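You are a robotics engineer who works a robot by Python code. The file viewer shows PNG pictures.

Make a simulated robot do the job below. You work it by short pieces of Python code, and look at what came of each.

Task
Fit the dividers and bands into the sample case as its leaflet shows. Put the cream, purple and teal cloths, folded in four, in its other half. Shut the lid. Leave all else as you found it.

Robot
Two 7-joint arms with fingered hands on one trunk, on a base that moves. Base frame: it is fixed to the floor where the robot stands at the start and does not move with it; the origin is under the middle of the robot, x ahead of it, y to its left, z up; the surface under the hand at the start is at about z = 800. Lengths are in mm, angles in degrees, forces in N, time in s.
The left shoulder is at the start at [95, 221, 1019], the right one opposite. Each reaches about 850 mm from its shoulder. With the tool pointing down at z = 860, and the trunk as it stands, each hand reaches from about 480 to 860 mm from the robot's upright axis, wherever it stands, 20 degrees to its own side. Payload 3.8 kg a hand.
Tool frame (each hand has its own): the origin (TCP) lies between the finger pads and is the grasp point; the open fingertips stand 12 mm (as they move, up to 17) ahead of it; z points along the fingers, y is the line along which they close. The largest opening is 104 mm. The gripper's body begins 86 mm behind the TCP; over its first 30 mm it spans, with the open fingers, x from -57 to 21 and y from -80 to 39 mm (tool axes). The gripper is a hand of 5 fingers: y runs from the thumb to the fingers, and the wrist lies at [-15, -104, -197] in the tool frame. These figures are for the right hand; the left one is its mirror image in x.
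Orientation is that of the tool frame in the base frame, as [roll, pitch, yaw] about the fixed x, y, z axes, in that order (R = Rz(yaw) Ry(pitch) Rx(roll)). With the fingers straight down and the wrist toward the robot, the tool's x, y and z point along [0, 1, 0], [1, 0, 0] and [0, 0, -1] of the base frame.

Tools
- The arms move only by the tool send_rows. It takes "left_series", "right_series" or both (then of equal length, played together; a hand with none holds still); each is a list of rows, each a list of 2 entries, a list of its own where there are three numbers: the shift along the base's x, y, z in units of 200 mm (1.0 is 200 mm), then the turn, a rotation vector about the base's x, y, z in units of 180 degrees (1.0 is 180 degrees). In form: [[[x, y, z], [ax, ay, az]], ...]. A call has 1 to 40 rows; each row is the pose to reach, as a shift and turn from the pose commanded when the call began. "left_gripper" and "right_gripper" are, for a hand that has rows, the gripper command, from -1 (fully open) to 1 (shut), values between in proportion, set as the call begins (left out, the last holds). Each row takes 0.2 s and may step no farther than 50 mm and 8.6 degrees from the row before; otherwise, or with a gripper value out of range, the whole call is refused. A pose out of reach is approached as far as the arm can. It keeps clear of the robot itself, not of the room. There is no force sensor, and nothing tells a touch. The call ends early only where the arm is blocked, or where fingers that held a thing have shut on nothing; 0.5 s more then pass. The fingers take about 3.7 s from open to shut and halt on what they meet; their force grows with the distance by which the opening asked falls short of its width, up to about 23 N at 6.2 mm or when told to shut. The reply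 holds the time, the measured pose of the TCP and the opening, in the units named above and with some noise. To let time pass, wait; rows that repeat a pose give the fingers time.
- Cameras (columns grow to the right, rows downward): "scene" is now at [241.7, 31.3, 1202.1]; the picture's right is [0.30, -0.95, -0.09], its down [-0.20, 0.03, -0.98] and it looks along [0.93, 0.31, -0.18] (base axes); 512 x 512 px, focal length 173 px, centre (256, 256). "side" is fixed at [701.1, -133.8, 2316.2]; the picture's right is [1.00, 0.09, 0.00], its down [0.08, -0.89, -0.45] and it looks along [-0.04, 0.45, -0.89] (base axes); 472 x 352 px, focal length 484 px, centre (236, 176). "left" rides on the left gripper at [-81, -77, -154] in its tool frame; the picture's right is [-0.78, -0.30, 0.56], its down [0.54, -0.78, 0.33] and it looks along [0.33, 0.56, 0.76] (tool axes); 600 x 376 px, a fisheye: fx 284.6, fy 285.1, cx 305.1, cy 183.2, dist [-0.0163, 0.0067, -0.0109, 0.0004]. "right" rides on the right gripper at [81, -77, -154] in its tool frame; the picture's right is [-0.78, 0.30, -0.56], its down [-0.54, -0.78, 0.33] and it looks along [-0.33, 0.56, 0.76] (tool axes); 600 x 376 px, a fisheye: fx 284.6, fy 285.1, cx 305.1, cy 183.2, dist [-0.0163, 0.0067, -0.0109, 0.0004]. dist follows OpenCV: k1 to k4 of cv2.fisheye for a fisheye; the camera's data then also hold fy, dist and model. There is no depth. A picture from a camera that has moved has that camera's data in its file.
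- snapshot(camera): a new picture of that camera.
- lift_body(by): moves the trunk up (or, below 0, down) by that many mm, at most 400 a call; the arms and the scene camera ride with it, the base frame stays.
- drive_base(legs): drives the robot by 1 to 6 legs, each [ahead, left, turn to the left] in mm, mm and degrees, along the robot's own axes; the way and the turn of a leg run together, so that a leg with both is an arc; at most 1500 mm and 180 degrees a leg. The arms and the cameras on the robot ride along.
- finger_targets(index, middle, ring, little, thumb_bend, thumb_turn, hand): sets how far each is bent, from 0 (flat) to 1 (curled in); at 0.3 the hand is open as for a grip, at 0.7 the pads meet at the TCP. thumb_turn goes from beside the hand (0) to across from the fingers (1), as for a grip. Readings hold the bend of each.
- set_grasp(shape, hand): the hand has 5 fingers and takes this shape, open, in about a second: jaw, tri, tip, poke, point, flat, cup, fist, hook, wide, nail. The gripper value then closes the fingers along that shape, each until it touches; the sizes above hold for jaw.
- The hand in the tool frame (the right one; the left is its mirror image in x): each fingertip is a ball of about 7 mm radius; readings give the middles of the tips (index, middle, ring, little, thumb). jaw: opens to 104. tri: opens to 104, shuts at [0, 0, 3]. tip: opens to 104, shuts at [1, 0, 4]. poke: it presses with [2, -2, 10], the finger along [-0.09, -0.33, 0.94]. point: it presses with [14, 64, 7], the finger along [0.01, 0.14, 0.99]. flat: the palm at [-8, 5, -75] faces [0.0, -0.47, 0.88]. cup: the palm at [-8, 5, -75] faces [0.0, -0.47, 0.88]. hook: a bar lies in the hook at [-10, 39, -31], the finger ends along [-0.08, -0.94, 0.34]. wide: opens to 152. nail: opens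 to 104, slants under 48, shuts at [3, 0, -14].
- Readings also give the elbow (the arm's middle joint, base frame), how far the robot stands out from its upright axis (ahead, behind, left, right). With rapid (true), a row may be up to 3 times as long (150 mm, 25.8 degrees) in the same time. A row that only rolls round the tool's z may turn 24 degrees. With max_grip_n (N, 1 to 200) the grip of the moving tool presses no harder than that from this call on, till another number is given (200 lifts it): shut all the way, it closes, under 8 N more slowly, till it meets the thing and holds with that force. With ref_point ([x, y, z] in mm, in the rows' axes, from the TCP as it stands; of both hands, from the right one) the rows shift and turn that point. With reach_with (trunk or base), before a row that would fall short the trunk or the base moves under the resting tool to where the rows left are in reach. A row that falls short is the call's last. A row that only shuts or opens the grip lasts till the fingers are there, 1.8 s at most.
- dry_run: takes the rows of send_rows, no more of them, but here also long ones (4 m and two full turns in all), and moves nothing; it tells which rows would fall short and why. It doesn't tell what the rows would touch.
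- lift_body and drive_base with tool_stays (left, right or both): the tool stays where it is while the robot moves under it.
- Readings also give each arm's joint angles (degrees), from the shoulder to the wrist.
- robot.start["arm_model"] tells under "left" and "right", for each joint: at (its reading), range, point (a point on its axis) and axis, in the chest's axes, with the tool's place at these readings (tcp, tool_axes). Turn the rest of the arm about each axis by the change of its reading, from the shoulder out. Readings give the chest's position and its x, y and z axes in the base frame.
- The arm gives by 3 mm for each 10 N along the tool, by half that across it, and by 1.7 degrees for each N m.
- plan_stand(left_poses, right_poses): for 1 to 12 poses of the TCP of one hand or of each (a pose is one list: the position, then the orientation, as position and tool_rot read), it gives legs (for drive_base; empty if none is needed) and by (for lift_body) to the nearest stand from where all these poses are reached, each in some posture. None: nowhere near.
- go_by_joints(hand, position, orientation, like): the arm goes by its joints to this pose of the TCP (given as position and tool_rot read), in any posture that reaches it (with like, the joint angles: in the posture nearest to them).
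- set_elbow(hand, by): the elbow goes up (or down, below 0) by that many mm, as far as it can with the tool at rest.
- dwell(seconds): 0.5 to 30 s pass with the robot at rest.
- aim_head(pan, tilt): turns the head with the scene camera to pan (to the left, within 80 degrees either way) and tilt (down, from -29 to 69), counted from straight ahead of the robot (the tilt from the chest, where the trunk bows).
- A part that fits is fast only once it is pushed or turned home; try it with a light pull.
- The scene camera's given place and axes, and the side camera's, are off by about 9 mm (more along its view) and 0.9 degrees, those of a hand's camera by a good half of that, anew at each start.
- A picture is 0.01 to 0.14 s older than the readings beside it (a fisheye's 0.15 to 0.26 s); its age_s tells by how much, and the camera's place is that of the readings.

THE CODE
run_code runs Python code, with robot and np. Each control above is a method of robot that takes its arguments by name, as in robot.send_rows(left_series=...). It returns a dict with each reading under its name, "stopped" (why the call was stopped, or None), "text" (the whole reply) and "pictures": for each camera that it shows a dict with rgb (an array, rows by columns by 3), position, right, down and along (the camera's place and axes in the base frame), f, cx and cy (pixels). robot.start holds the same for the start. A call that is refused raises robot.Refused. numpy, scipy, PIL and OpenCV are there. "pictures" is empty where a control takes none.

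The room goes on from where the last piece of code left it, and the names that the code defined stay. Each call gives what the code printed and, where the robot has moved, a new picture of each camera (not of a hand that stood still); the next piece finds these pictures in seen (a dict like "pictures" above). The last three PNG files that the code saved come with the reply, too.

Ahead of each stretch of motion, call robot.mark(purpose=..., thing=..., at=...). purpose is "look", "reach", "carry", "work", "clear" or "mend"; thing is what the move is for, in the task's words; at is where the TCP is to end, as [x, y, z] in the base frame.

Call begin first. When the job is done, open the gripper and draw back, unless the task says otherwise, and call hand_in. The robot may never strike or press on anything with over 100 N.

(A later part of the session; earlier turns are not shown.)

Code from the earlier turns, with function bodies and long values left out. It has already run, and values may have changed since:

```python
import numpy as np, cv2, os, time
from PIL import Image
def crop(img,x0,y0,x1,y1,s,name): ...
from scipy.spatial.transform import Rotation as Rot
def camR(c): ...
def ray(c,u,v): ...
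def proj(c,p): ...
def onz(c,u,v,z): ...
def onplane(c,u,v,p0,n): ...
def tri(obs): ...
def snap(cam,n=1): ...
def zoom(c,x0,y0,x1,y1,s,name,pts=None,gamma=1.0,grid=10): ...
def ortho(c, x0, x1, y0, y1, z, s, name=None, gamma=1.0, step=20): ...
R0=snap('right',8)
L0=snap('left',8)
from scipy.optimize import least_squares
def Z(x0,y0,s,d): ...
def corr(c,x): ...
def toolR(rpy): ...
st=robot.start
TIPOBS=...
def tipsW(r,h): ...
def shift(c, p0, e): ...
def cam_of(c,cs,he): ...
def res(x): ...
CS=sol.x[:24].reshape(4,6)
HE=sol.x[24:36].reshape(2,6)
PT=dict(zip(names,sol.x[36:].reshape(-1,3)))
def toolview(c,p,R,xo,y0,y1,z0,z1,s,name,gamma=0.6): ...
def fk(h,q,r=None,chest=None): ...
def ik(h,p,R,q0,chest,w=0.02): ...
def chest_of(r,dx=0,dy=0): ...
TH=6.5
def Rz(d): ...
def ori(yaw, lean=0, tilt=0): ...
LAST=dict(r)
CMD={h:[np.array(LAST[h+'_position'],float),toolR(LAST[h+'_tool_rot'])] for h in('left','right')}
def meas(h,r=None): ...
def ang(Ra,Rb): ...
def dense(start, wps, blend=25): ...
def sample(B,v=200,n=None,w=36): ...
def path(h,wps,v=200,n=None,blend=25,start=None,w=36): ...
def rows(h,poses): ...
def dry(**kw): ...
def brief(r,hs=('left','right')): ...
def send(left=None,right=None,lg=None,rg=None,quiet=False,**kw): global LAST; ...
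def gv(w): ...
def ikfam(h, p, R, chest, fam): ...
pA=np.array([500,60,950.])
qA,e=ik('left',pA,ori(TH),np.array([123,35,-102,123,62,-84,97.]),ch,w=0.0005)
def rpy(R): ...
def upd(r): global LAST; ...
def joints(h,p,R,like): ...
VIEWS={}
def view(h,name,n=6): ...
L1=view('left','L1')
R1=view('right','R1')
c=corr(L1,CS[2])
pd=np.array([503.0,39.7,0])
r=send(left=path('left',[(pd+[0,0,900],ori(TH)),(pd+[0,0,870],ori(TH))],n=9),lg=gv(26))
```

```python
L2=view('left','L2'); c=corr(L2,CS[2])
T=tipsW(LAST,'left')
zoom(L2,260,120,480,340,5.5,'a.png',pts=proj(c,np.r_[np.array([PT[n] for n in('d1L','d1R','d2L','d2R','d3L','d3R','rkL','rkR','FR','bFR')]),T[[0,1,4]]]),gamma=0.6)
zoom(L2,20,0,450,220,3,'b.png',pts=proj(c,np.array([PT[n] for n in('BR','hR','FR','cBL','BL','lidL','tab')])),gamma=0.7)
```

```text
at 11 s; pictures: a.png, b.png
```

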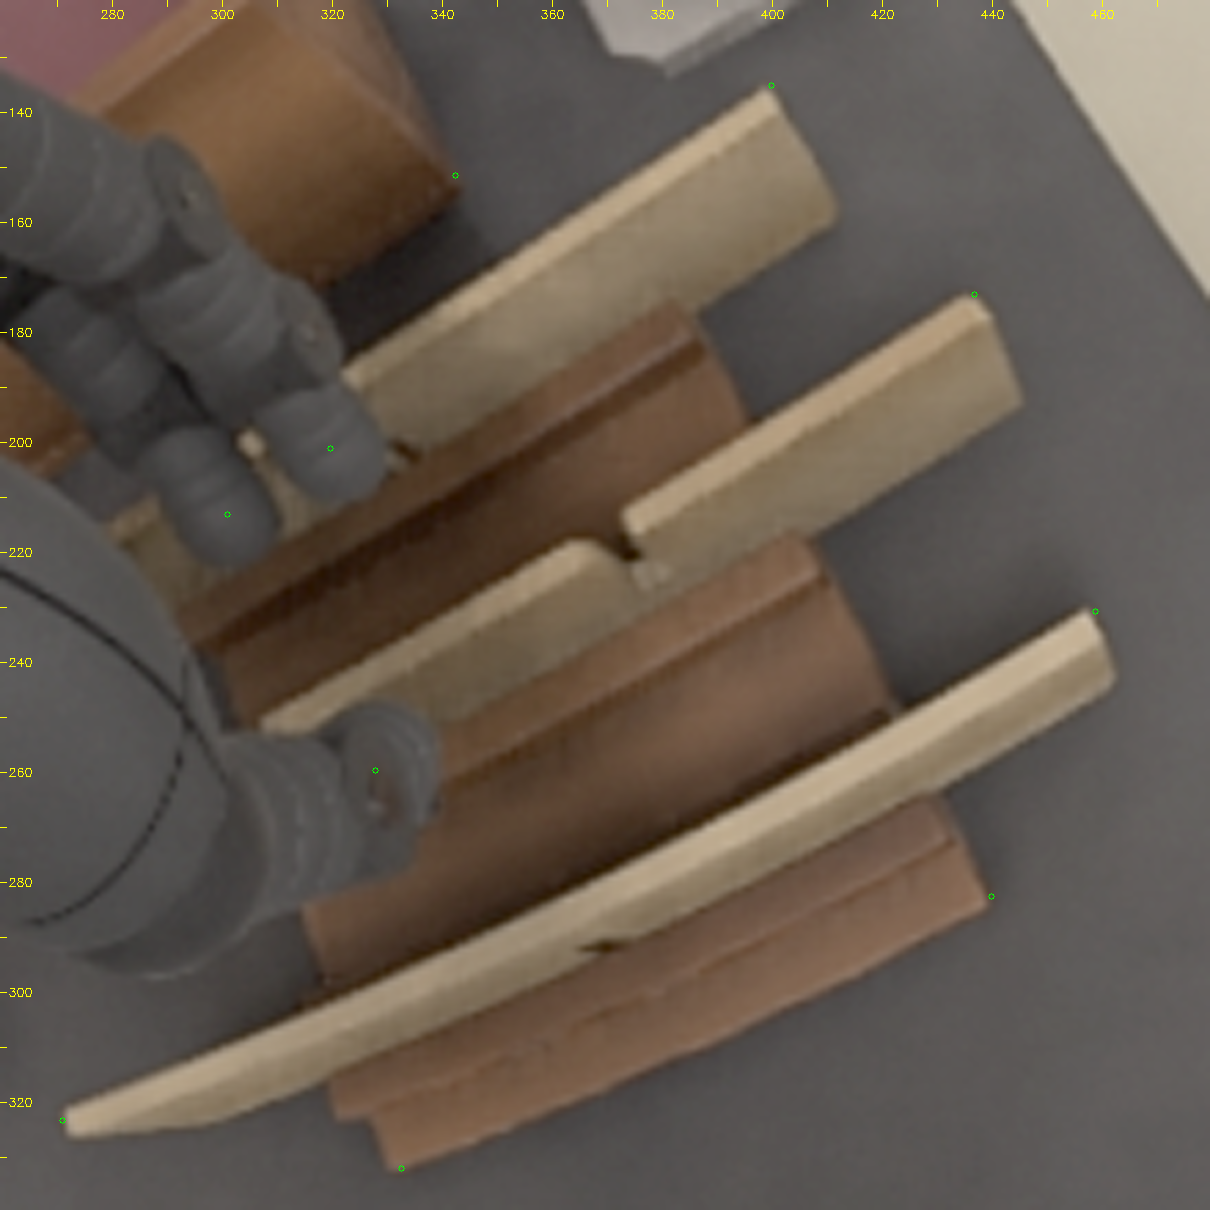

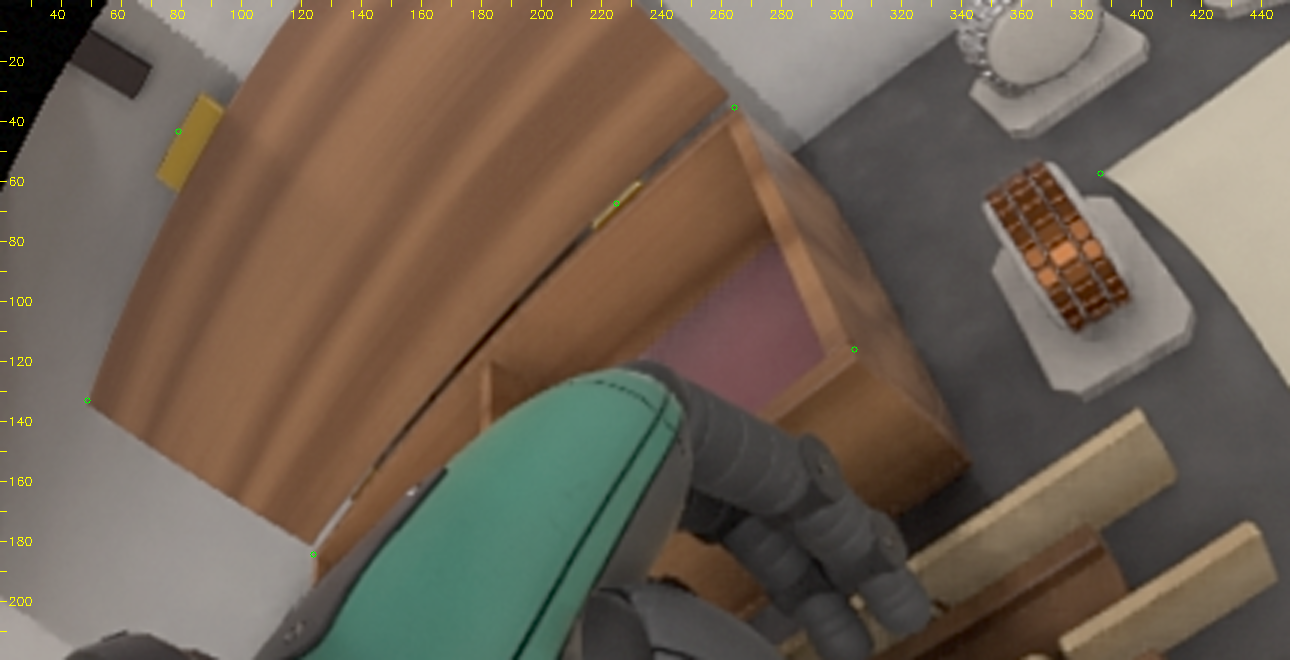

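```python
from scipy.ndimage import map_coordinates, gaussian_filter
for nm,c,h in(('L0',L0,'left'),('R0',R0,'right')):
    c['tp'],c['tR']=meas(h,st); c['tips']=np.array(st[h+'_fingertips']); VIEWS[nm]=c
M=dict(cx=659.5,cy=212.8,cth=6.5,ha=86.,hb=178.5,zr=871.6,zt=804.,tw=8.,zf=811.,cw=0.,ctw=8.,zc=868.,
       d1x=545.1,d1y=44.2,d1t=6.5,d2x=503.5,d2y=39.7,d2t=6.5,d3x=461.7,d3y=34.7,d3t=6.5,lx=158.,ll=172.5,dt=5.,dz=844.2,dh=34.,sw=6.,sp=29.)
def cW(M,q): return np.asarray(q,float)@Rz(M['cth']).T+[M['cx'],M['cy'],0]
def caseE(M):
    a,b,zr,zt,t,zf=M['ha'],M['hb'],M['zr'],M['zt'],M['tw'],M['zf']; ai,bi=a-t,b-t; c0,c1,zc=M['cw']-M['ctw']/2,M['cw']+M['ctw']/2,M['zc']
    E=[((-a,-b,zr),(-a,b,zr)),((a,-b,zr),(a,b,zr)),((-a,-b,zr),(a,-b,zr)),((-a,b,zr),(a,b,zr)),
       ((-ai,-bi,zr),(-ai,bi,zr)),((ai,-bi,zr),(ai,bi,zr)),((-ai,-bi,zr),(ai,-bi,zr)),((-ai,bi,zr),(ai,bi,zr)),
       ((-a,-b,zt),(-a,b,zt)),((-a,-b,zt),(a,-b,zt)),((-a,b,zt),(a,b,zt)),
       ((-a,-b,zt),(-a,-b,zr)),((-a,b,zt),(-a,b,zr)),((a,-b,zt),(a,-b,zr)),
       ((-ai,c0,zc),(ai,c0,zc)),((-ai,c1,zc),(ai,c1,zc)),
       ((ai,-bi,zf),(ai,c0,zf)),((ai,c1,zf),(ai,bi,zf)),((-ai,-bi,zf),(-ai,c0,zf)),((-ai,c1,zf),(-ai,bi,zf)),
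       ((-ai,-bi,zf),(ai,-bi,zf)),((-ai,bi,zf),(ai,bi,zf)),((-ai,c0,zf),(ai,c0,zf)),((-ai,c1,zf),(ai,c1,zf))]
    B=[((-a,-b,zt),(-ai,b,zr)),((ai,-b,zt),(a,b,zr)),((-a,-b,zt),(a,-bi,zr)),((-a,bi,zt),(a,b,zr)),((-ai,c0,zt),(ai,c1,zc)),((-a,-b,zt),(a,b,zf))]
    return np.array(E,float),np.array(B,float),Rz(M['cth']),np.array([M['cx'],M['cy'],0.])
def divGeom(M,long):
    l=(M['ll'] if long else M['lx'])/2; t=M['dt']/2; h=M['dh']; E=[]
    segs=[(-l,-M['sp']-M['sw']/2),(-M['sp']+M['sw']/2,M['sp']-M['sw']/2),(M['sp']+M['sw']/2,l)] if long else [(-l,l)]
    for s in(-t,t):
        for y0,y1 in segs: E.append(((s,y0,0),(s,y1,0)))
        E+=[((s,-l,-h),(s,-6,-h)),((s,6,-h),(s,l,-h)),((s,-l,0),(s,-l,-h)),((s,l,0),(s,l,-h))]
    E+=[((-t,-l,0),(t,-l,0)),((-t,l,0),(t,l,0))]
    return np.array(E,float),np.array([((-t,-l,-h),(t,l,0))],float)
def divE(M,i):
    E,B=divGeom(M,i==2); B=np.r_[B,[((-11,-50,-40),(11,50,-22))]]
    return E,B,Rz(M['d%dt'%i]),np.array([M['d%dx'%i],M['d%dy'%i],M['dz']])
def occluded(o,Pw,objs):
    hit=np.zeros(len(Pw),bool)
    for E,B,R,t in objs:
        ol=(o-t)@R; Pl=(Pw-t)@R; d=Pl-ol; d[np.abs(d)<1e-9]=1e-9
        for lo,hi in B:
            t0=(lo+.25-ol)/d; t1=(hi-.25-ol)/d; tn=np.minimum(t0,t1).max(1); tf=np.maximum(t0,t1).min(1)
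            hit|=(tn<tf)&(tn<1)&(tf>0)
    return hit
def handmask(c,h):
    m=np.zeros(c['rgb'].shape[:2],np.uint8); sg=1 if h=='left' else -1
    poly=np.array([(0,205),(100,205),(150,148),(215,114),(245,114),(256,135),(254,170),(243,193),(262,196),(296,228),(300,262),(262,300),(215,275),(200,320),(175,340),(175,376),(0,376)])
    if h=='right': poly=np.c_[618-poly[:,0],poly[:,1]+np.where(poly[:,1]<250,6,4)]
    cv2.fillPoly(m,[poly.astype(np.int32)],1); m=cv2.dilate(m,np.ones((9,9),np.uint8))
    cc=corr(c,CS[2 if h=='left' else 1]); T=c['tips']
    base=[(-12*sg,38,-72),(8*sg,38,-72),(28*sg,36,-70),(46*sg,30,-72),(0,-20,-95)]
    for i in range(5):
        b=np.array(base[i],float); mid=(b+T[i])/2+([0,5,0] if i<4 else 0)
        for p0,p1,r0,r1 in((b,mid,20 if i==4 else 14,14),(mid,T[i],14,10)):
            for s in np.linspace(0,1,12):
                p=c['tp']+c['tR']@(p0+(p1-p0)*s); uv=proj(cc,p); rr=(r0+(r1-r0)*s)/np.linalg.norm(p-cc['position'])*290+2
                cv2.circle(m,(int(uv[0]),int(uv[1])),int(rr),1,-1)
    yy,xx=np.mgrid[:376,:600]; m[np.hypot(xx-305,yy-183)>298]=1
    return m>0
def findedges(c,cc,objs,mask,rad=3.,thr=3.,step=4.,only=None):
    img=c.setdefault('sm',gaussian_filter(np.sqrt(c['rgb'].astype(float)*255),(0.5,0.5,0))); H,W=img.shape[:2]; out=[]
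    allp=[]
    for k,(E,B,R,t) in enumerate(objs):
        for j,(p0,p1) in enumerate(E):
            L=np.linalg.norm(p1-p0); n=max(1,int(L/step)); s=(np.arange(n)+.5)/n
            if L>12: s=s[(s*L>2.5)&((1-s)*L>2.5)]
            Pw=(p0+np.outer(s,p1-p0))@R.T+t; vis=~occluded(cc['position'],Pw,objs)
            if not vis.any(): continue
            uv=proj(cc,Pw); tg=proj(cc,Pw+R@(p1-p0)/L*.5)-uv; tg/=np.linalg.norm(tg,axis=1)[:,None]+1e-9; nr=np.c_[-tg[:,1],tg[:,0]]
            for i in np.where(vis)[0]:
                u,v=uv[i]
                if not(4<u<W-5 and 4<v<H-5) or (mask is not None and mask[int(v),int(u)]): continue
                allp.append((k,j,s[i],uv[i],tg[i],nr[i]))
    o=np.arange(-rad-1,rad+1.01,.25)
    for k,j,s,uv,tg,nr in allp:
        if only is not None and k not in only: continue
        pts=uv+o[:,None,None]*nr+np.array([-1,0,1.])[None,:,None]*tg
        pr=np.stack([map_coordinates(img[...,ch],[pts[...,1],pts[...,0]],order=1,mode='nearest').mean(1) for ch in range(3)],1)
        g=np.linalg.norm(pr[4:]-pr[:-4],axis=1); oo=o[2:-2]
        pk=[i for i in range(1,len(g)-1) if g[i]>=g[i-1] and g[i]>g[i+1] and g[i]>thr and g[i]>0.3*g.max()]
        if not pk: continue
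        i=min(pk,key=lambda i:abs(oo[i])); lo,hi=max(0,i-3),min(len(g),i+4); w=np.maximum(g[lo:hi]-0.7*g[i],0); d=(w*oo[lo:hi]).sum()/w.sum()
        out.append((k,j,s,*(uv+d*nr),*nr,g[i]))
    return np.array(out).reshape(-1,8)
def edgeres(cc,objs,D):
    r=np.zeros(len(D))
    for k,(E,B,R,t) in enumerate(objs):
        m=D[:,0]==k
        if m.any():
            e=E[D[m,1].astype(int)]; Pw=(e[:,0]+(e[:,1]-e[:,0])*D[m,2:3])@R.T+t
            r[m]=((proj(cc,Pw)-D[m,3:5])*D[m,5:7]).sum(1)
    return r
def overlay(c,cc,objs,box,s,name,gamma=0.7,extra=None):
    x0,y0,x1,y1=box; im=cv2.resize(((c['rgb'][y0:y1,x0:x1]/255.)**gamma*255).astype(np.uint8),None,fx=s,fy=s,interpolation=cv2.INTER_CUBIC)
    for k,(E,B,R,t) in enumerate(objs):
        for p0,p1 in E:
            n=max(2,int(np.linalg.norm(p1-p0)/2)); Pw=(p0+np.outer(np.linspace(0,1,n),p1-p0))@R.T+t
            for u,v in proj(cc,Pw[~occluded(cc['position'],Pw,objs)]): cv2.circle(im,(int((u-x0+.5)*s),int((v-y0+.5)*s)),1,[(0,255,0),(0,255,255),(255,0,255),(255,255,0)][k%4],-1)
    if extra is not None:
        for u,v in proj(cc,np.atleast_2d(extra)): cv2.circle(im,(int((u-x0+.5)*s),int((v-y0+.5)*s)),3,(255,0,0),-1)
    Image.fromarray(im).save(name)
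VE={'L0':HE[1].copy(),'R0':HE[0].copy()}
def hand_of(n): return 'left' if n[0]=='L' else 'right'
def vcam(n,cs=None,ve=None):
    c=VIEWS[n]; g=2 if n[0]=='L' else 1
    return shift(corr(c,(CS if cs is None else cs)[g]),c['tp'],VE.get(n,np.zeros(6)) if ve is None else ve)
TIPO={'L0':TIPOBS['L0'],'R0':TIPOBS['R0'],'L2':{0:(318.8,200.7),1:(299.8,212.2),4:(327.5,258)}}
VOBJ={n:(lambda M:[caseE(M),divE(M,1),divE(M,2),divE(M,3)]) for n in('L0','R0','L1','L2','R1')}
VSIG={n:np.array([2,2,2,.3,.3,.3]) for n in('L0','R0','R1')}; VSIG.update(L1=np.array([.6,.6,.6,.12,.12,.12]),L2=np.array([.3,.3,.3,.08,.08,.08]))
def adjust(vs,keys,rads=(3,2,1.5),mount=True):
    global CS
    for rad in rads:
        D={n:findedges(VIEWS[n],vcam(n),VOBJ[n](M),handmask(VIEWS[n],hand_of(n)),rad=rad) for n in vs}
        x0=np.r_[[M[k] for k in keys],CS[1],CS[2],np.ravel([VE.get(n,np.zeros(6)) for n in vs])]; nk=len(keys)
        def f(x):
            m=dict(M); m.update(zip(keys,x[:nk])); cs=CS.copy()
            if mount: cs[1]=x[nk:nk+6]; cs[2]=x[nk+6:nk+12]
            out=[(x[:nk]-x0[:nk])/8,(x[nk:nk+12]-(0 if mount else x0[nk:nk+12]))/np.tile([4,4,4,.4,.4,.4],2)]
            for i,n in enumerate(vs):
                ve=x[nk+12+6*i:nk+18+6*i]; r=edgeres(vcam(n,cs,ve),VOBJ[n](m),D[n]); r=np.sign(r)*np.sqrt(2*0.09*np.log1p(r*r/(2*0.09)))
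                out+=[r/0.7,ve/VSIG.get(n,np.array([1,1,1,.2,.2,.2]))]
                c=VIEWS[n]
                for j,uv in TIPO.get(n,{}).items(): out.append((proj(corr(c,cs[2 if n[0]=='L' else 1]),c['tp']+c['tR']@c['tips'][j])-uv)/1.0)
            return np.concatenate(out)
        x=least_squares(f,x0).x; M.update(zip(keys,x[:nk]))
        if mount: CS[1]=x[nk:nk+6]; CS[2]=x[nk+6:nk+12]
        for i,n in enumerate(vs): VE[n]=x[nk+12+6*i:nk+18+6*i]
    with np.printoptions(precision=2):
        print({k:round(float(M[k]),2) for k in keys}); print(CS[1:3])
        for n in vs: print(n,VE[n],len(D[n]),'med',round(float(np.median(np.abs(edgeres(vcam(n),VOBJ[n](M),D[n])))),2))
t0=time.time()
adjust(['L0','R0','L1','L2','R1'],[k for k in M if k not in('sw','sp')],rads=(3,2.5,2,1.5)); print(time.time()-t0)
overlay(L2,vcam('L2'),VOBJ['L2'](M),(110,20,480,340),3.5,'a.png')
overlay(L0,vcam('L0'),VOBJ['L0'](M),(340,10,600,220),5,'b.png')
overlay(R0,vcam('R0'),VOBJ['R0'](M),(0,20,230,340),4,'c.png')
```

```text
{'cx': 660.93, 'cy': 215.35, 'cth': 6.53, 'ha': 88.61, 'hb': 181.08, 'zr': 870.54, 'zt': 801.42, 'tw': 8.37, 'zf': 807.48, 'cw': -4.0, 'ctw': 0.0, 'zc': 866.76, 'd1x': 545.46, 'd1y': 45.58, 'd1t': 6.51, 'd2x': 503.33, 'd2y': 40.38, 'd2t': 6.55, 'd3x': 461.18, 'd3y': 36.08, 'd3t': 6.5, 'lx': 159.47, 'll': 174.74, 'dt': 4.56, 'dz': 840.53, 'dh': 35.61}
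[[-1.26  1.14 -3.16 -0.02 -0.33 -0.22]
 [-6.18  3.42  2.56 -0.09 -0.12 -0.71]]
L0 [ 0.82  2.87 -1.2  -0.23  0.07 -0.03] 1087 med 0.1
R0 [-1.79  1.83  0.43  0.11 -0.12  0.04] 951 med 0.14
L1 [ 0.67 -0.15 -1.46  0.03  0.06  0.04] 551 med 0.11
L2 [-0.12 -0.07  0.34 -0.02 -0.04  0.01] 455 med 0.18
R1 [-1.21 -0.05  1.81 -0.07  0.05  0.03] 251 med 0.14
8.17434024810791
at 11 s; pictures: a.png, b.png, c.png
```

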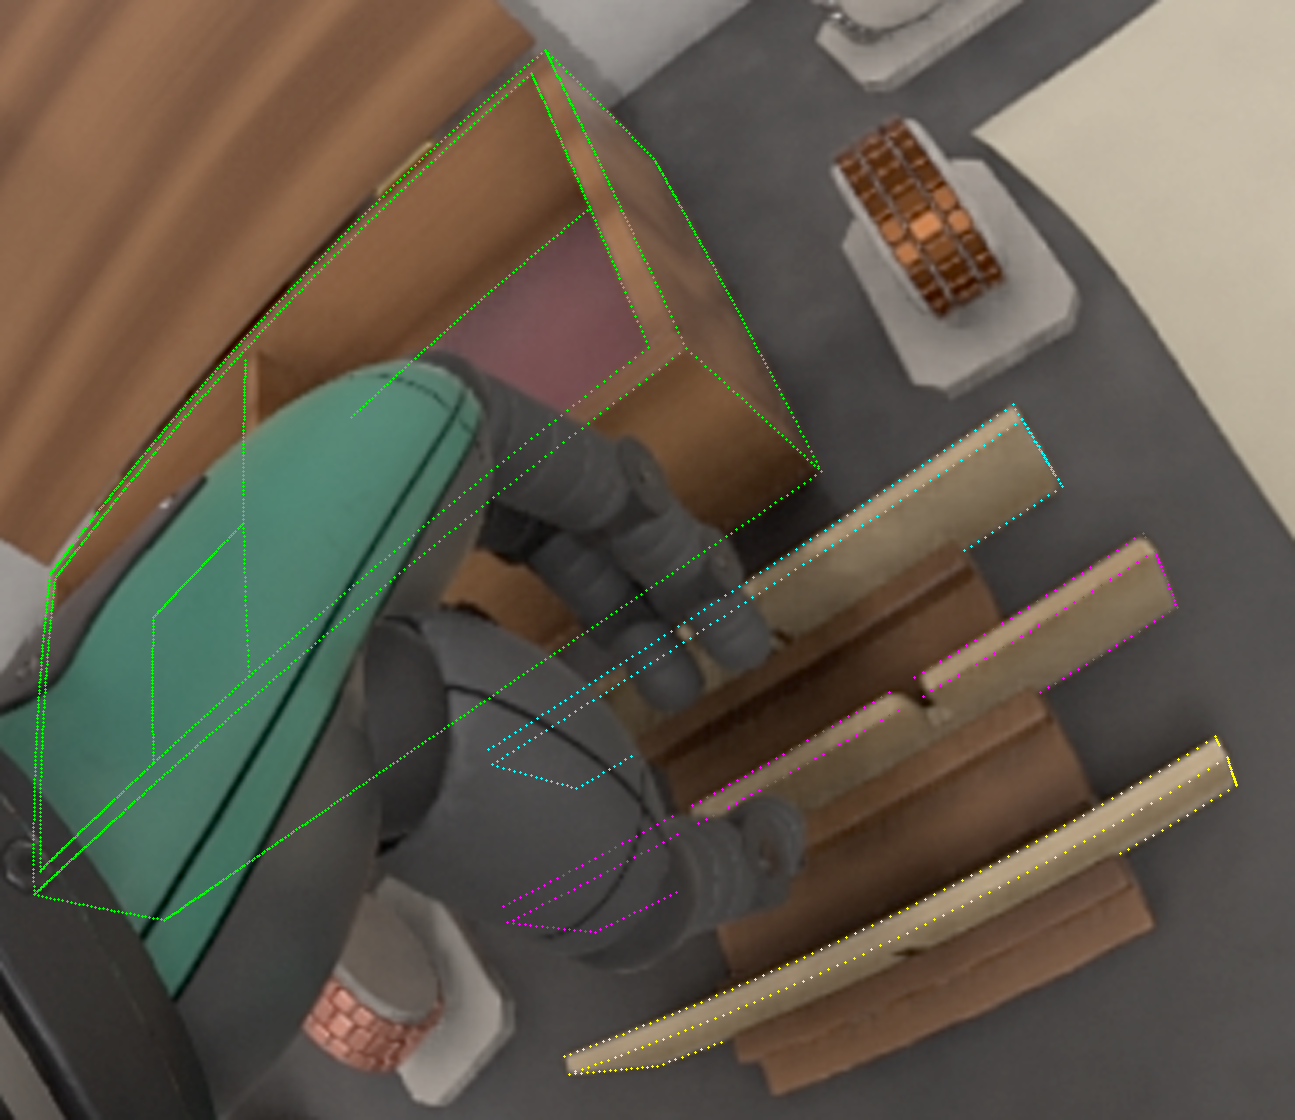

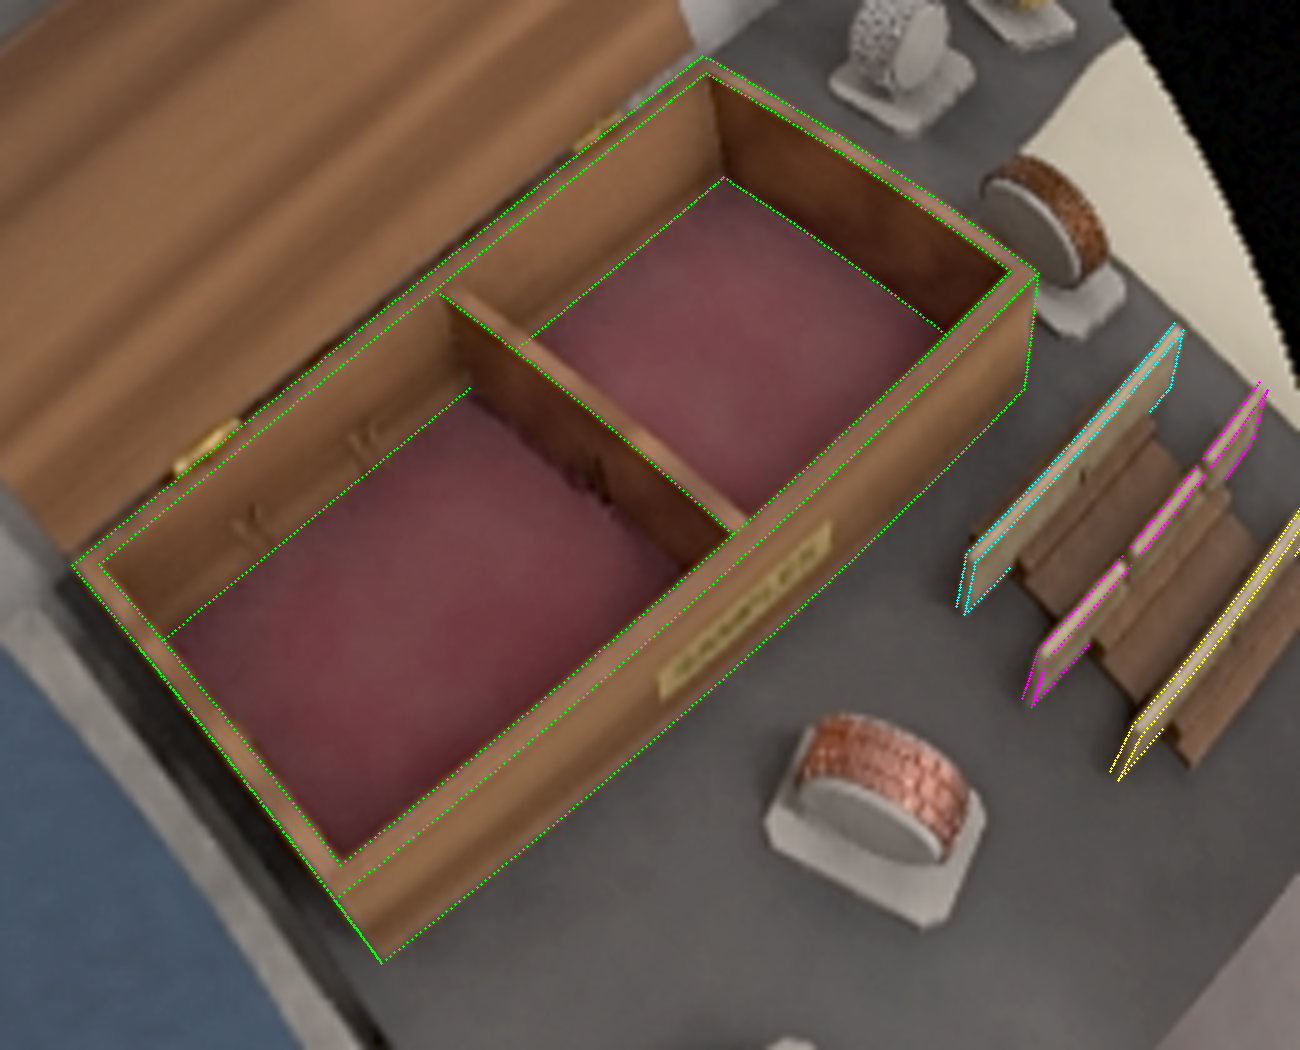

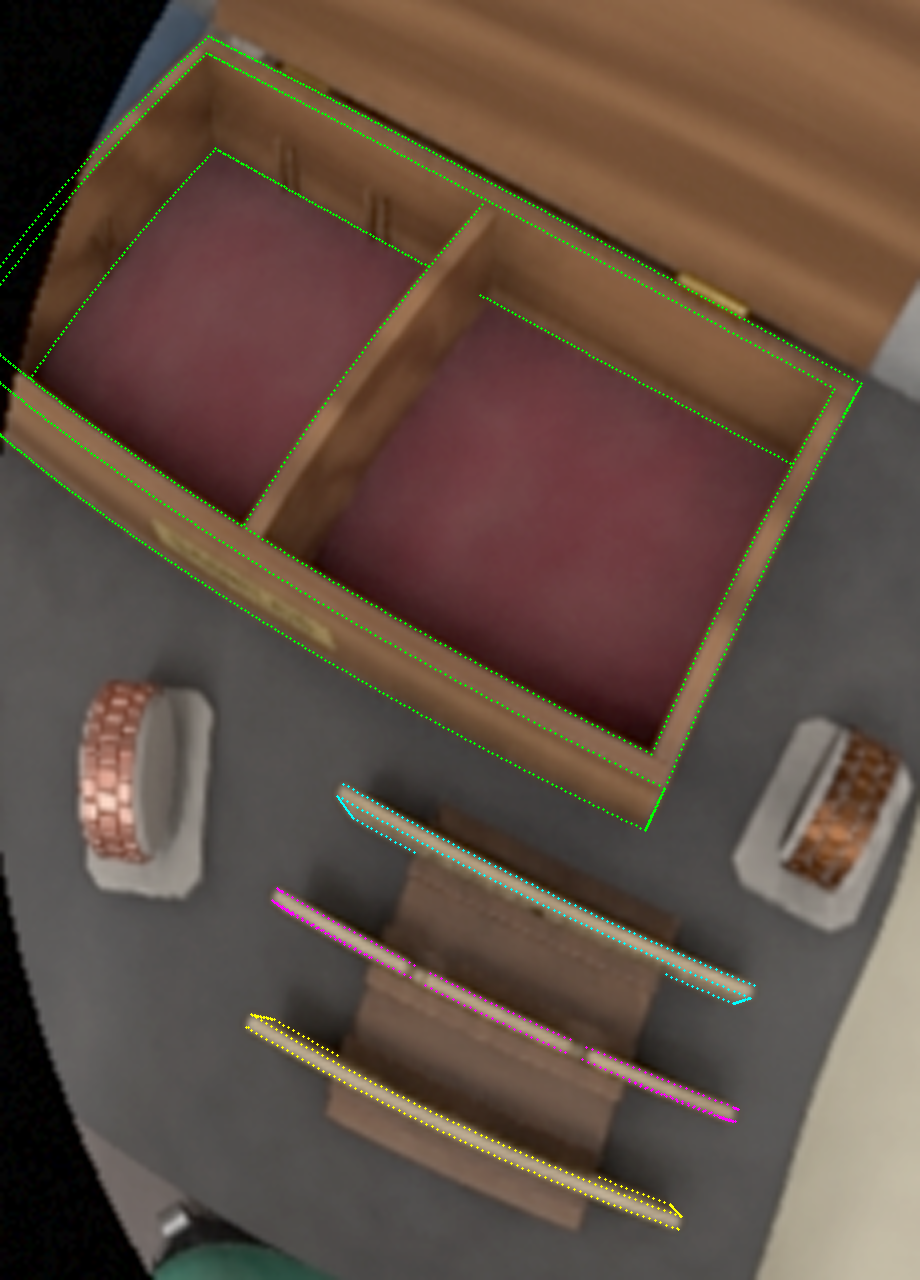

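```python
M.update(cw=-7.8,ctw=7.5)
adjust(['L0','R0','L1','L2','R1'],[k for k in M if k not in('sw','sp')],rads=(1.5,1.5,1.2))
def planeview(c,cc,p0,ex,ey,w,h,s,gamma=0.6):
    xs=(np.arange(int(w*s))+.5)/s-w/2; ys=(np.arange(int(h*s))+.5)/s-h/2; X,Y=np.meshgrid(xs,ys)
    uv=proj(cc,np.asarray(p0)+X[...,None]*np.asarray(ex)+Y[...,None]*np.asarray(ey)).astype(np.float32)
    im=cv2.remap(c['rgb'],uv[...,0],uv[...,1],cv2.INTER_CUBIC); im=((im/255.)**gamma*255).astype(np.uint8)
    for x in range(-int(w/20)*10,int(w/2)+1,10):
        for y in range(-int(h/20)*10,int(h/2)+1,10): cv2.circle(im,(int((x+w/2)*s),int((y+h/2)*s)),2 if x==0 and y==0 else 1,(0,255,255),-1)
    return im
def axes():
    R=Rz(M['cth']); return R[:,0],R[:,1],R[:,2]
A_,B_,Z_=axes(); ai=M['ha']-M['tw']; bi=M['hb']-M['tw']; c1=M['cw']+M['ctw']/2; bm=(bi+c1)/2; print(ai,bi,c1,bm)
ims=[planeview(VIEWS[n],vcam(n),cW(M,(ai-1.5,bm,840)),-B_,-Z_,200,80,6) for n in('L0','R0')]
Image.fromarray(np.vstack(ims)).save('a.png')
ims=[planeview(L0,vcam('L0'),cW(M,(0,c1+1.5,840)),-A_,-Z_,200,80,6,0.45),planeview(R0,vcam('R0'),cW(M,(0,bi-1.5,840)),A_,-Z_,200,80,6,0.45)]
Image.fromarray(np.vstack(ims)).save('b.png')
```

```text
{'cx': 660.81, 'cy': 215.27, 'cth': 6.53, 'ha': 88.53, 'hb': 181.06, 'zr': 870.54, 'zt': 801.46, 'tw': 8.42, 'zf': 807.71, 'cw': -8.05, 'ctw': 8.25, 'zc': 866.66, 'd1x': 545.4, 'd1y': 45.5, 'd1t': 6.52, 'd2x': 503.29, 'd2y': 40.35, 'd2t': 6.55, 'd3x': 461.17, 'd3y': 36.02, 'd3t': 6.5, 'lx': 159.37, 'll': 174.72, 'dt': 4.56, 'dz': 840.66, 'dh': 35.58}
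[[-1.24  1.1  -3.16 -0.03 -0.34 -0.23]
 [-6.27  3.5   2.58 -0.07 -0.09 -0.72]]
L0 [ 0.93  2.99 -1.44 -0.24  0.09 -0.03] 1098 med 0.1
R0 [-1.71  1.81  0.5   0.11 -0.1   0.04] 959 med 0.15
L1 [ 0.63 -0.14 -1.47  0.03  0.06  0.04] 553 med 0.12
L2 [-0.11 -0.07  0.35 -0.02 -0.04  0.01] 449 med 0.19
R1 [-1.13 -0.09  1.83 -0.07  0.05  0.03] 242 med 0.13
80.11918821338412 172.64971240713948 -3.9255962735067405 84.36205806681637
at 11 s; pictures: a.png, b.png
```

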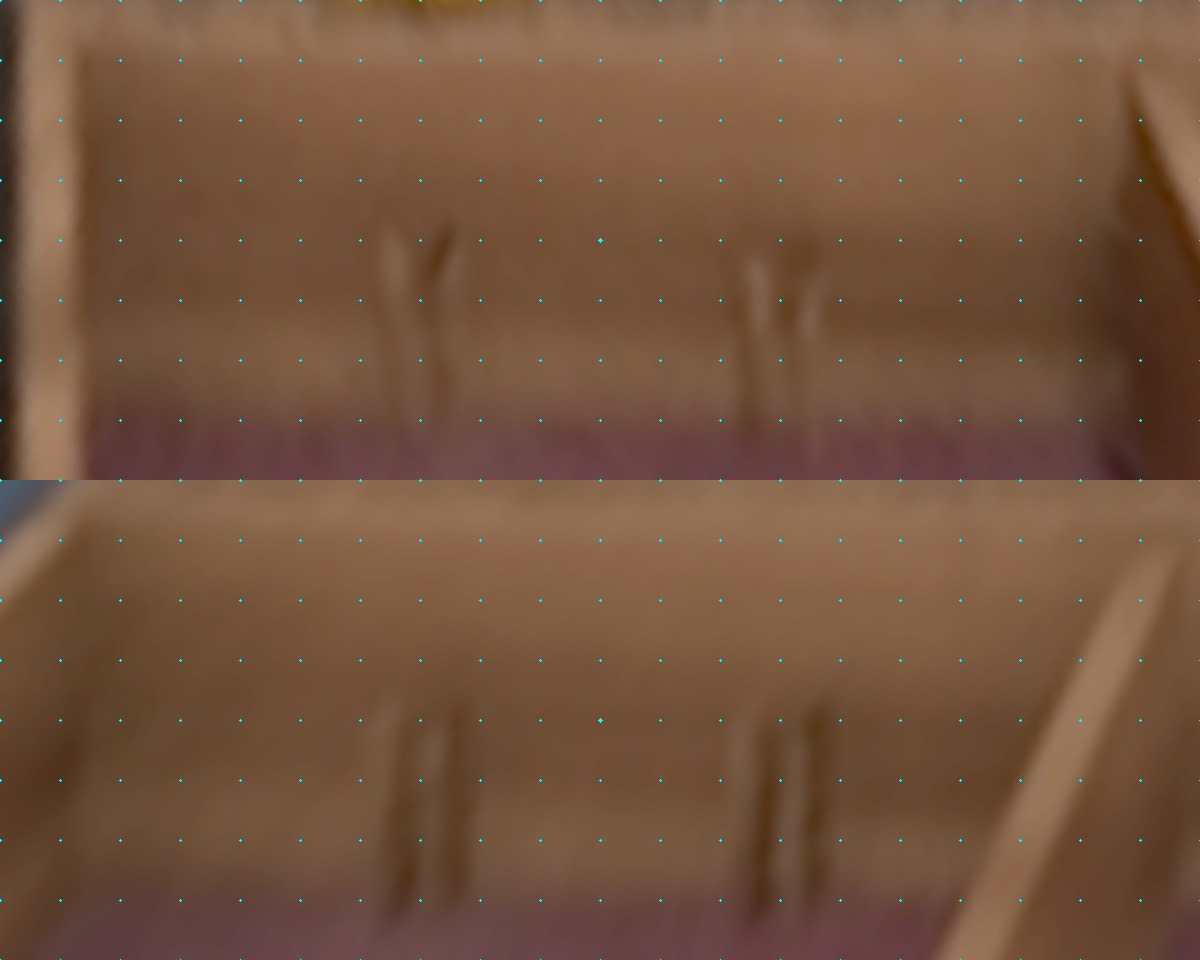

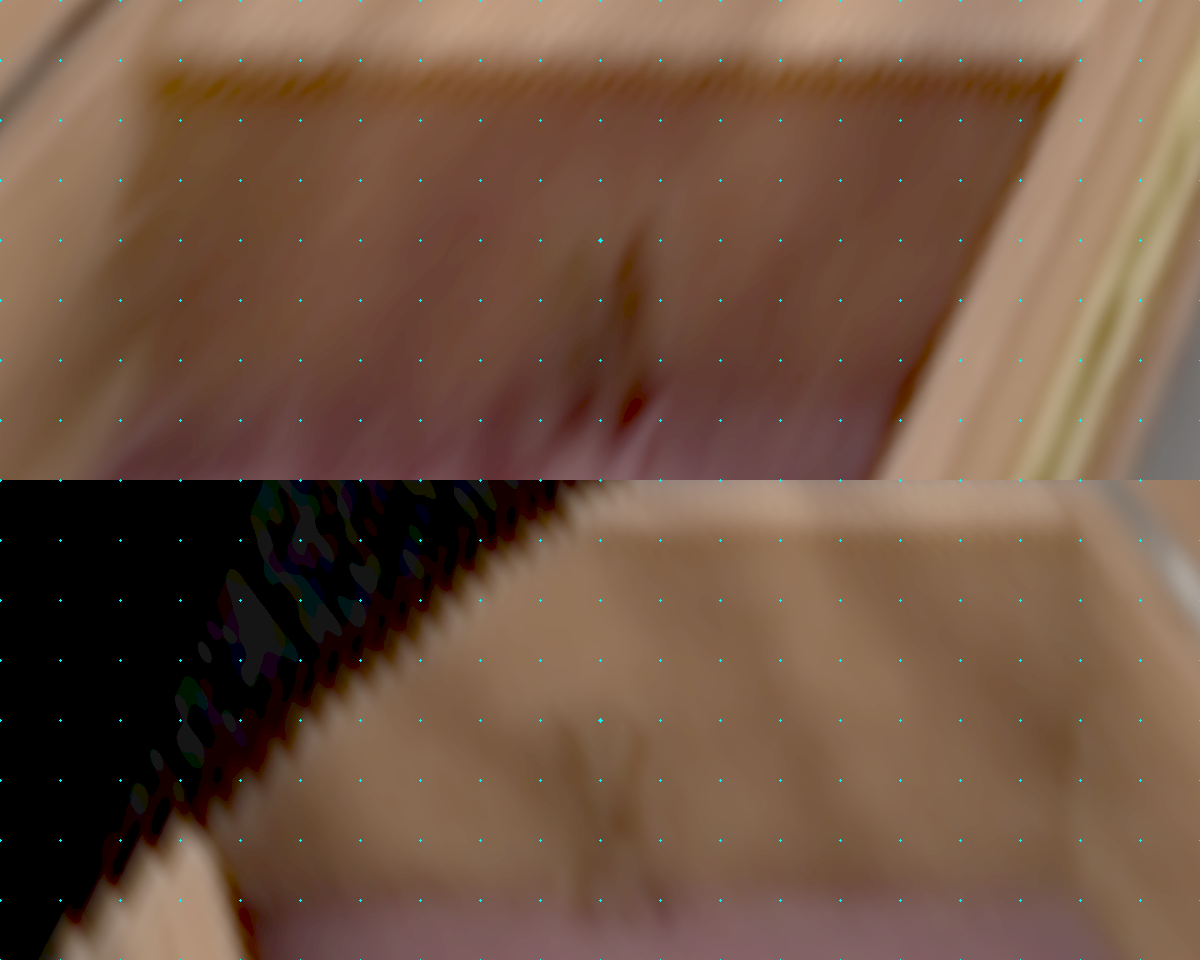

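```python
def stay(h,n=1): return [(CMD[h][0].copy(),CMD[h][1].copy())]*n
pg=np.array([M['d2x']+0.6,M['d2y'],833.8]); Rg=ori(6.6)
robot.mark(purpose='reach',thing='long divider',at=pg.tolist())
send(left=path('left',[(pg,Rg)],n=4),quiet=True)
r=send(left=stay('left',2),lg=1)
print(r['left_fingertips'],r['left_bend'])
L3=view('left','L3'); overlay(L3,vcam('L3'),[caseE(M),divE(M,1),divE(M,2),divE(M,3)],(200,60,480,340),4.4,'a.png')
```

```text
t 15.5 stopped None
left [504.3  40.3 833.5] err [ 0.4 -0.1 -0.3] [ 0.1  0.1 -0.1] grip 0.0 tri q [122.1, 34.9, -101.6, 122.3, 61.4, -84.2, 97.0] elbow [344.0, 364.0, 1078.0]
[[-11.6, 6.0, 3.9], [7.2, 6.3, 3.9], [24.7, -6.7, -63.3], [36.0, -6.8, -68.1], [-2.6, -6.9, 2.0]] [0.7, 0.7, 1.0, 1.0, 0.7, 1.0]
at 15 s; pictures: scene, left, side, a.png
```

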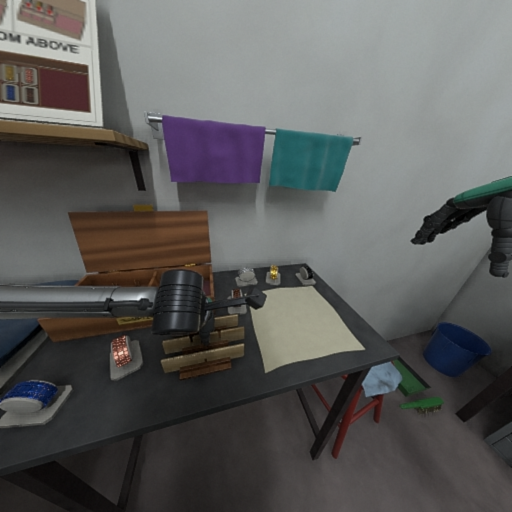

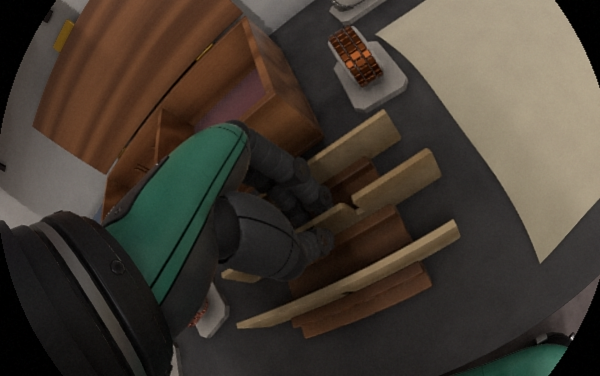

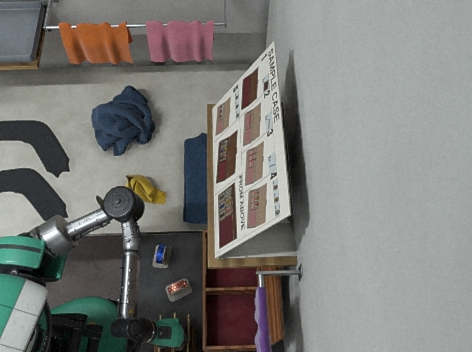

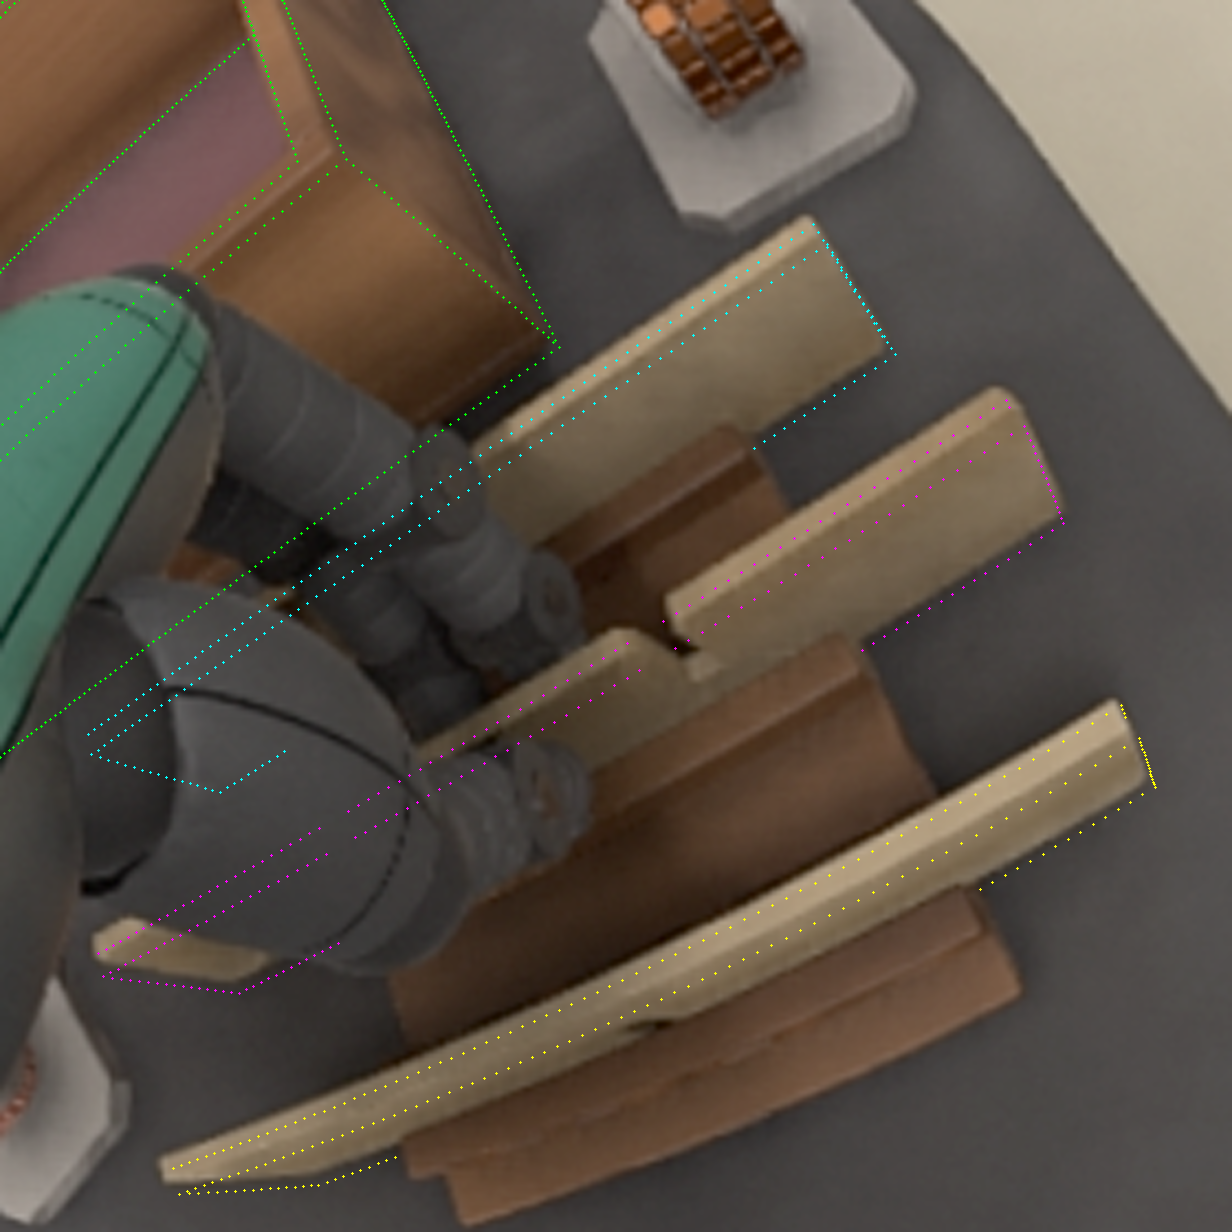

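```python
pc=cW(M,(0,bm,0))
robot.mark(purpose='carry',thing='long divider',at=[pc[0],pc[1],838])
r=send(left=path('left',[(pg+[0,0,50],Rg)],v=100))
print(r['left_fingertips'])
L4=view('left','L4'); zoom(L4,200,60,480,340,4.4,'a.png',gamma=0.7)
```

```text
t 17.0 stopped None
left [504.4  40.  884. ] err [ 0.5 -0.4  0.2] [ 0.1  0.  -0.2] grip 0.0 tri q [126.7, 35.3, -97.2, 121.2, 68.4, -86.9, 93.2] elbow [337.0, 366.1, 1098.9]
[[-7.5, 6.9, 4.1], [7.2, 6.3, 3.9], [25.4, -5.4, -64.8], [36.9, -6.6, -71.6], [-2.6, -6.9, 2.0]]
at 17 s; pictures: scene, left, side, a.png
```

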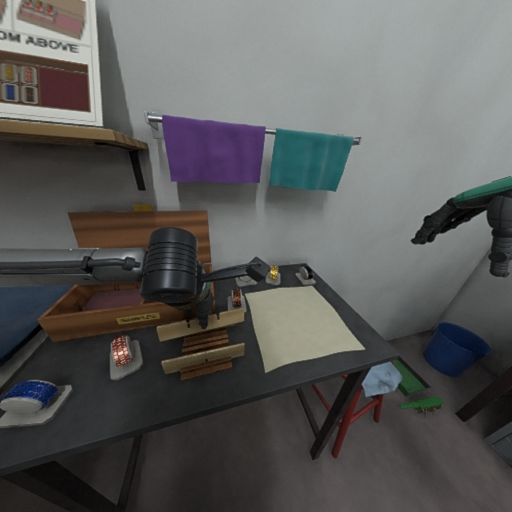

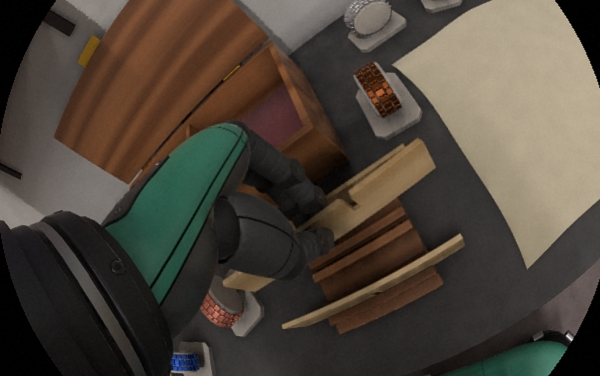

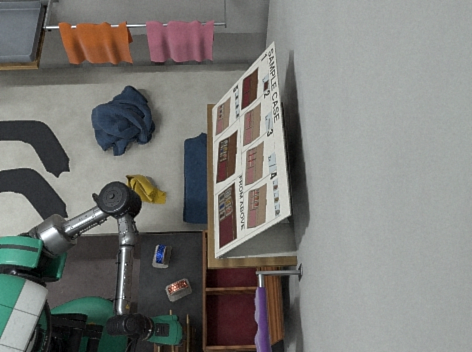

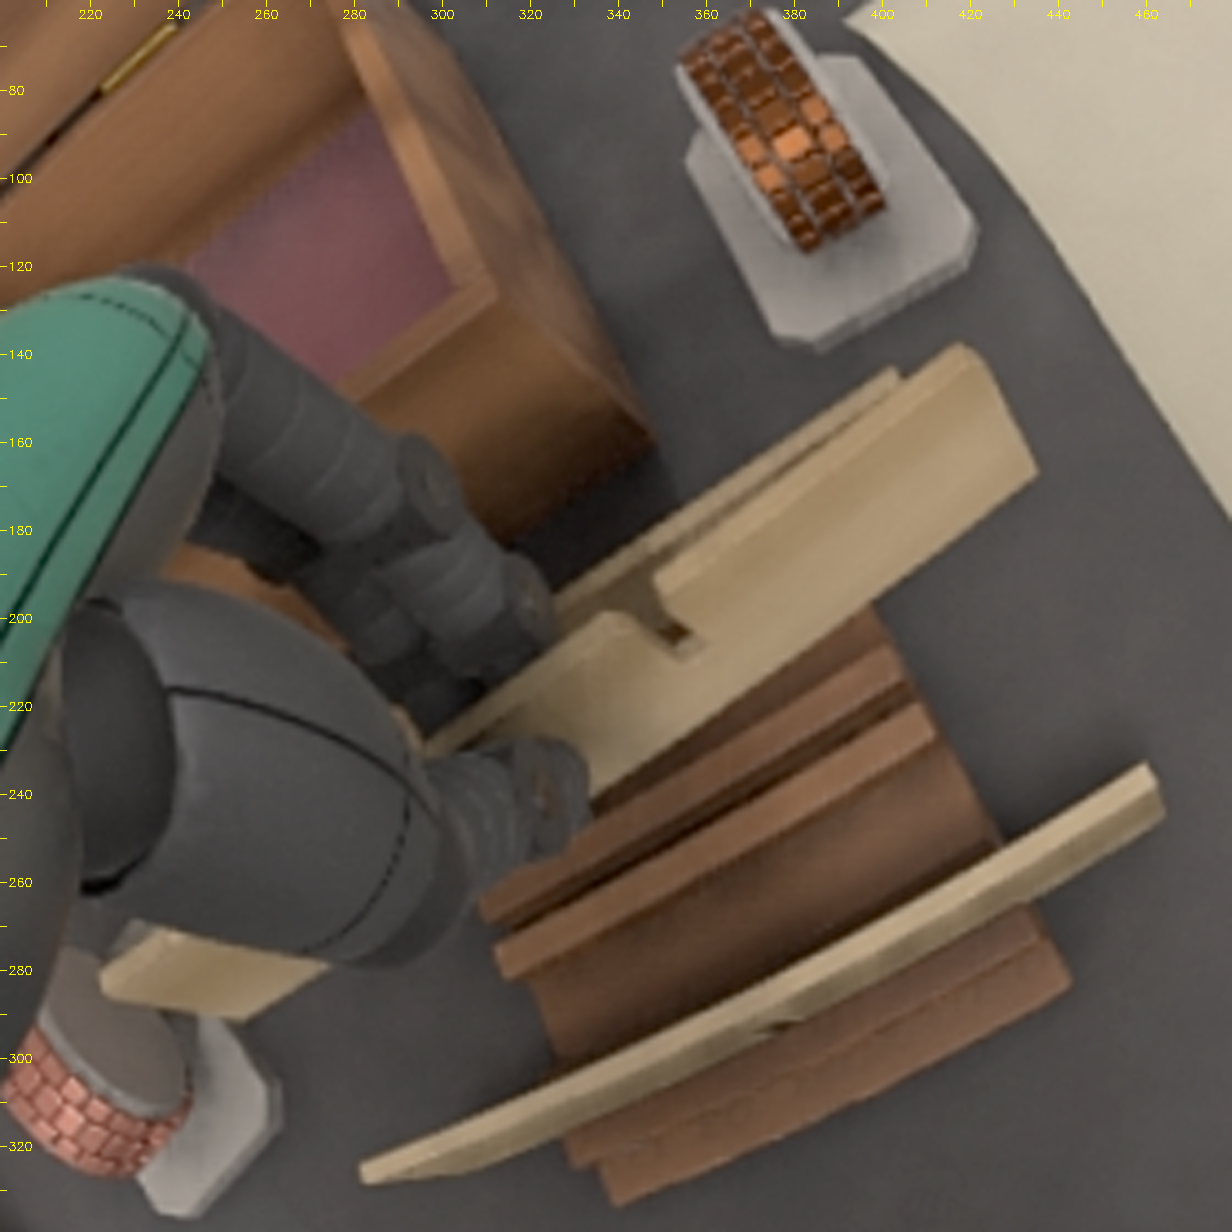

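```python
def heldobj(c,H,geom):
    # H=(R,t): thing in the tool frame
    return (geom[0],geom[1],c['tR']@H[0],c['tp']+c['tR']@H[1])
def tcam(c,h='left'): return corr(c,CS[2 if h=='left' else 1])
def dH(H,x): return (H[0]@Rot.from_rotvec(np.radians(x[3:])).as_matrix(),H[1]+H[0]@x[:3])
def fitheld(c,H,geom,clicks=None,rads=(3,2,1.5),h='left',others=[],thr=3.):
    cc=tcam(c,h)
    if clicks:
        Q=np.array([q for q,_ in clicks],float); U=np.array([u for _,u in clicks])
        def f(x):
            o=heldobj(c,dH(H,x),geom); return np.r_[(proj(cc,Q@o[2].T+o[3])-U).ravel(),x/20]
        s=least_squares(f,np.zeros(6)); H=dH(H,s.x); print('click res',s.fun[:-6])
    mk=handmask(c,h)
    for rad in rads:
        D=findedges(c,cc,[heldobj(c,H,geom)]+others,mk,rad=rad,step=2,only=[0],thr=thr)
        def f(x):
            r=edgeres(cc,[heldobj(c,dH(H,x),geom)],D); return np.r_[np.sign(r)*np.sqrt(.18*np.log1p(r*r/.18))/.5,x/5]
        s=least_squares(f,np.zeros(6)); H=dH(H,s.x)
    if rads:
        with np.printoptions(precision=2): print('n',len(D),'med',np.median(np.abs(edgeres(cc,[heldobj(c,H,geom)],D))).round(2),'sd',np.sqrt(np.diag(np.linalg.inv(s.jac.T@s.jac))))
    return H
def showH(H):
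    with np.printoptions(precision=2): print('t',H[1],'rot vs nominal (thing axes)',np.degrees(Rot.from_matrix(ori(0)@H[0]).as_rotvec()))
G=divGeom(M,True); l=M['ll']/2; t=M['dt']/2; hh=M['dh']
def zc(x0,y0,s,X,Y): return (x0+X/s-.5,y0+Y/s-.5)
H0=(ori(0).T,np.array([0,0,-7.]))
cl=[((t,-l,0),zc(200,60,4.4,961,342)),((-t,-l,-hh),zc(200,60,4.4,1040,473)),((-t,l,0),zc(200,60,4.4,101,992)),((-t,l,-hh),zc(200,60,4.4,244,1022)),((t,-29.5-3,0),zc(200,60,4.4,652,575))]
H=fitheld(L4,H0,G,cl); showH(H)
overlay(L4,tcam(L4),[heldobj(L4,H,G)],(200,100,480,320),4.6,'a.png')
H3=fitheld(L3,(H0[0],np.array([0,1,-7.])),G); showH(H3)
```

```text
click res [ 0.7 -1.1 -0.7  0.9  0.5  0.1 -0.2 -0.2 -0.3  0.3]
n 110 med 0.1 sd [1.53 0.41 2.11 0.55 0.58 0.37]
t [-1.2   6.88 -0.68] rot vs nominal (thing axes) [-0.47  5.81  4.99]
n 93 med 0.06 sd [1.3  0.29 2.13 0.55 0.49 0.37]
t [-1.51  5.13 -1.87] rot vs nominal (thing axes) [-0.37  3.21 -0.32]
at 17 s; pictures: a.png
```

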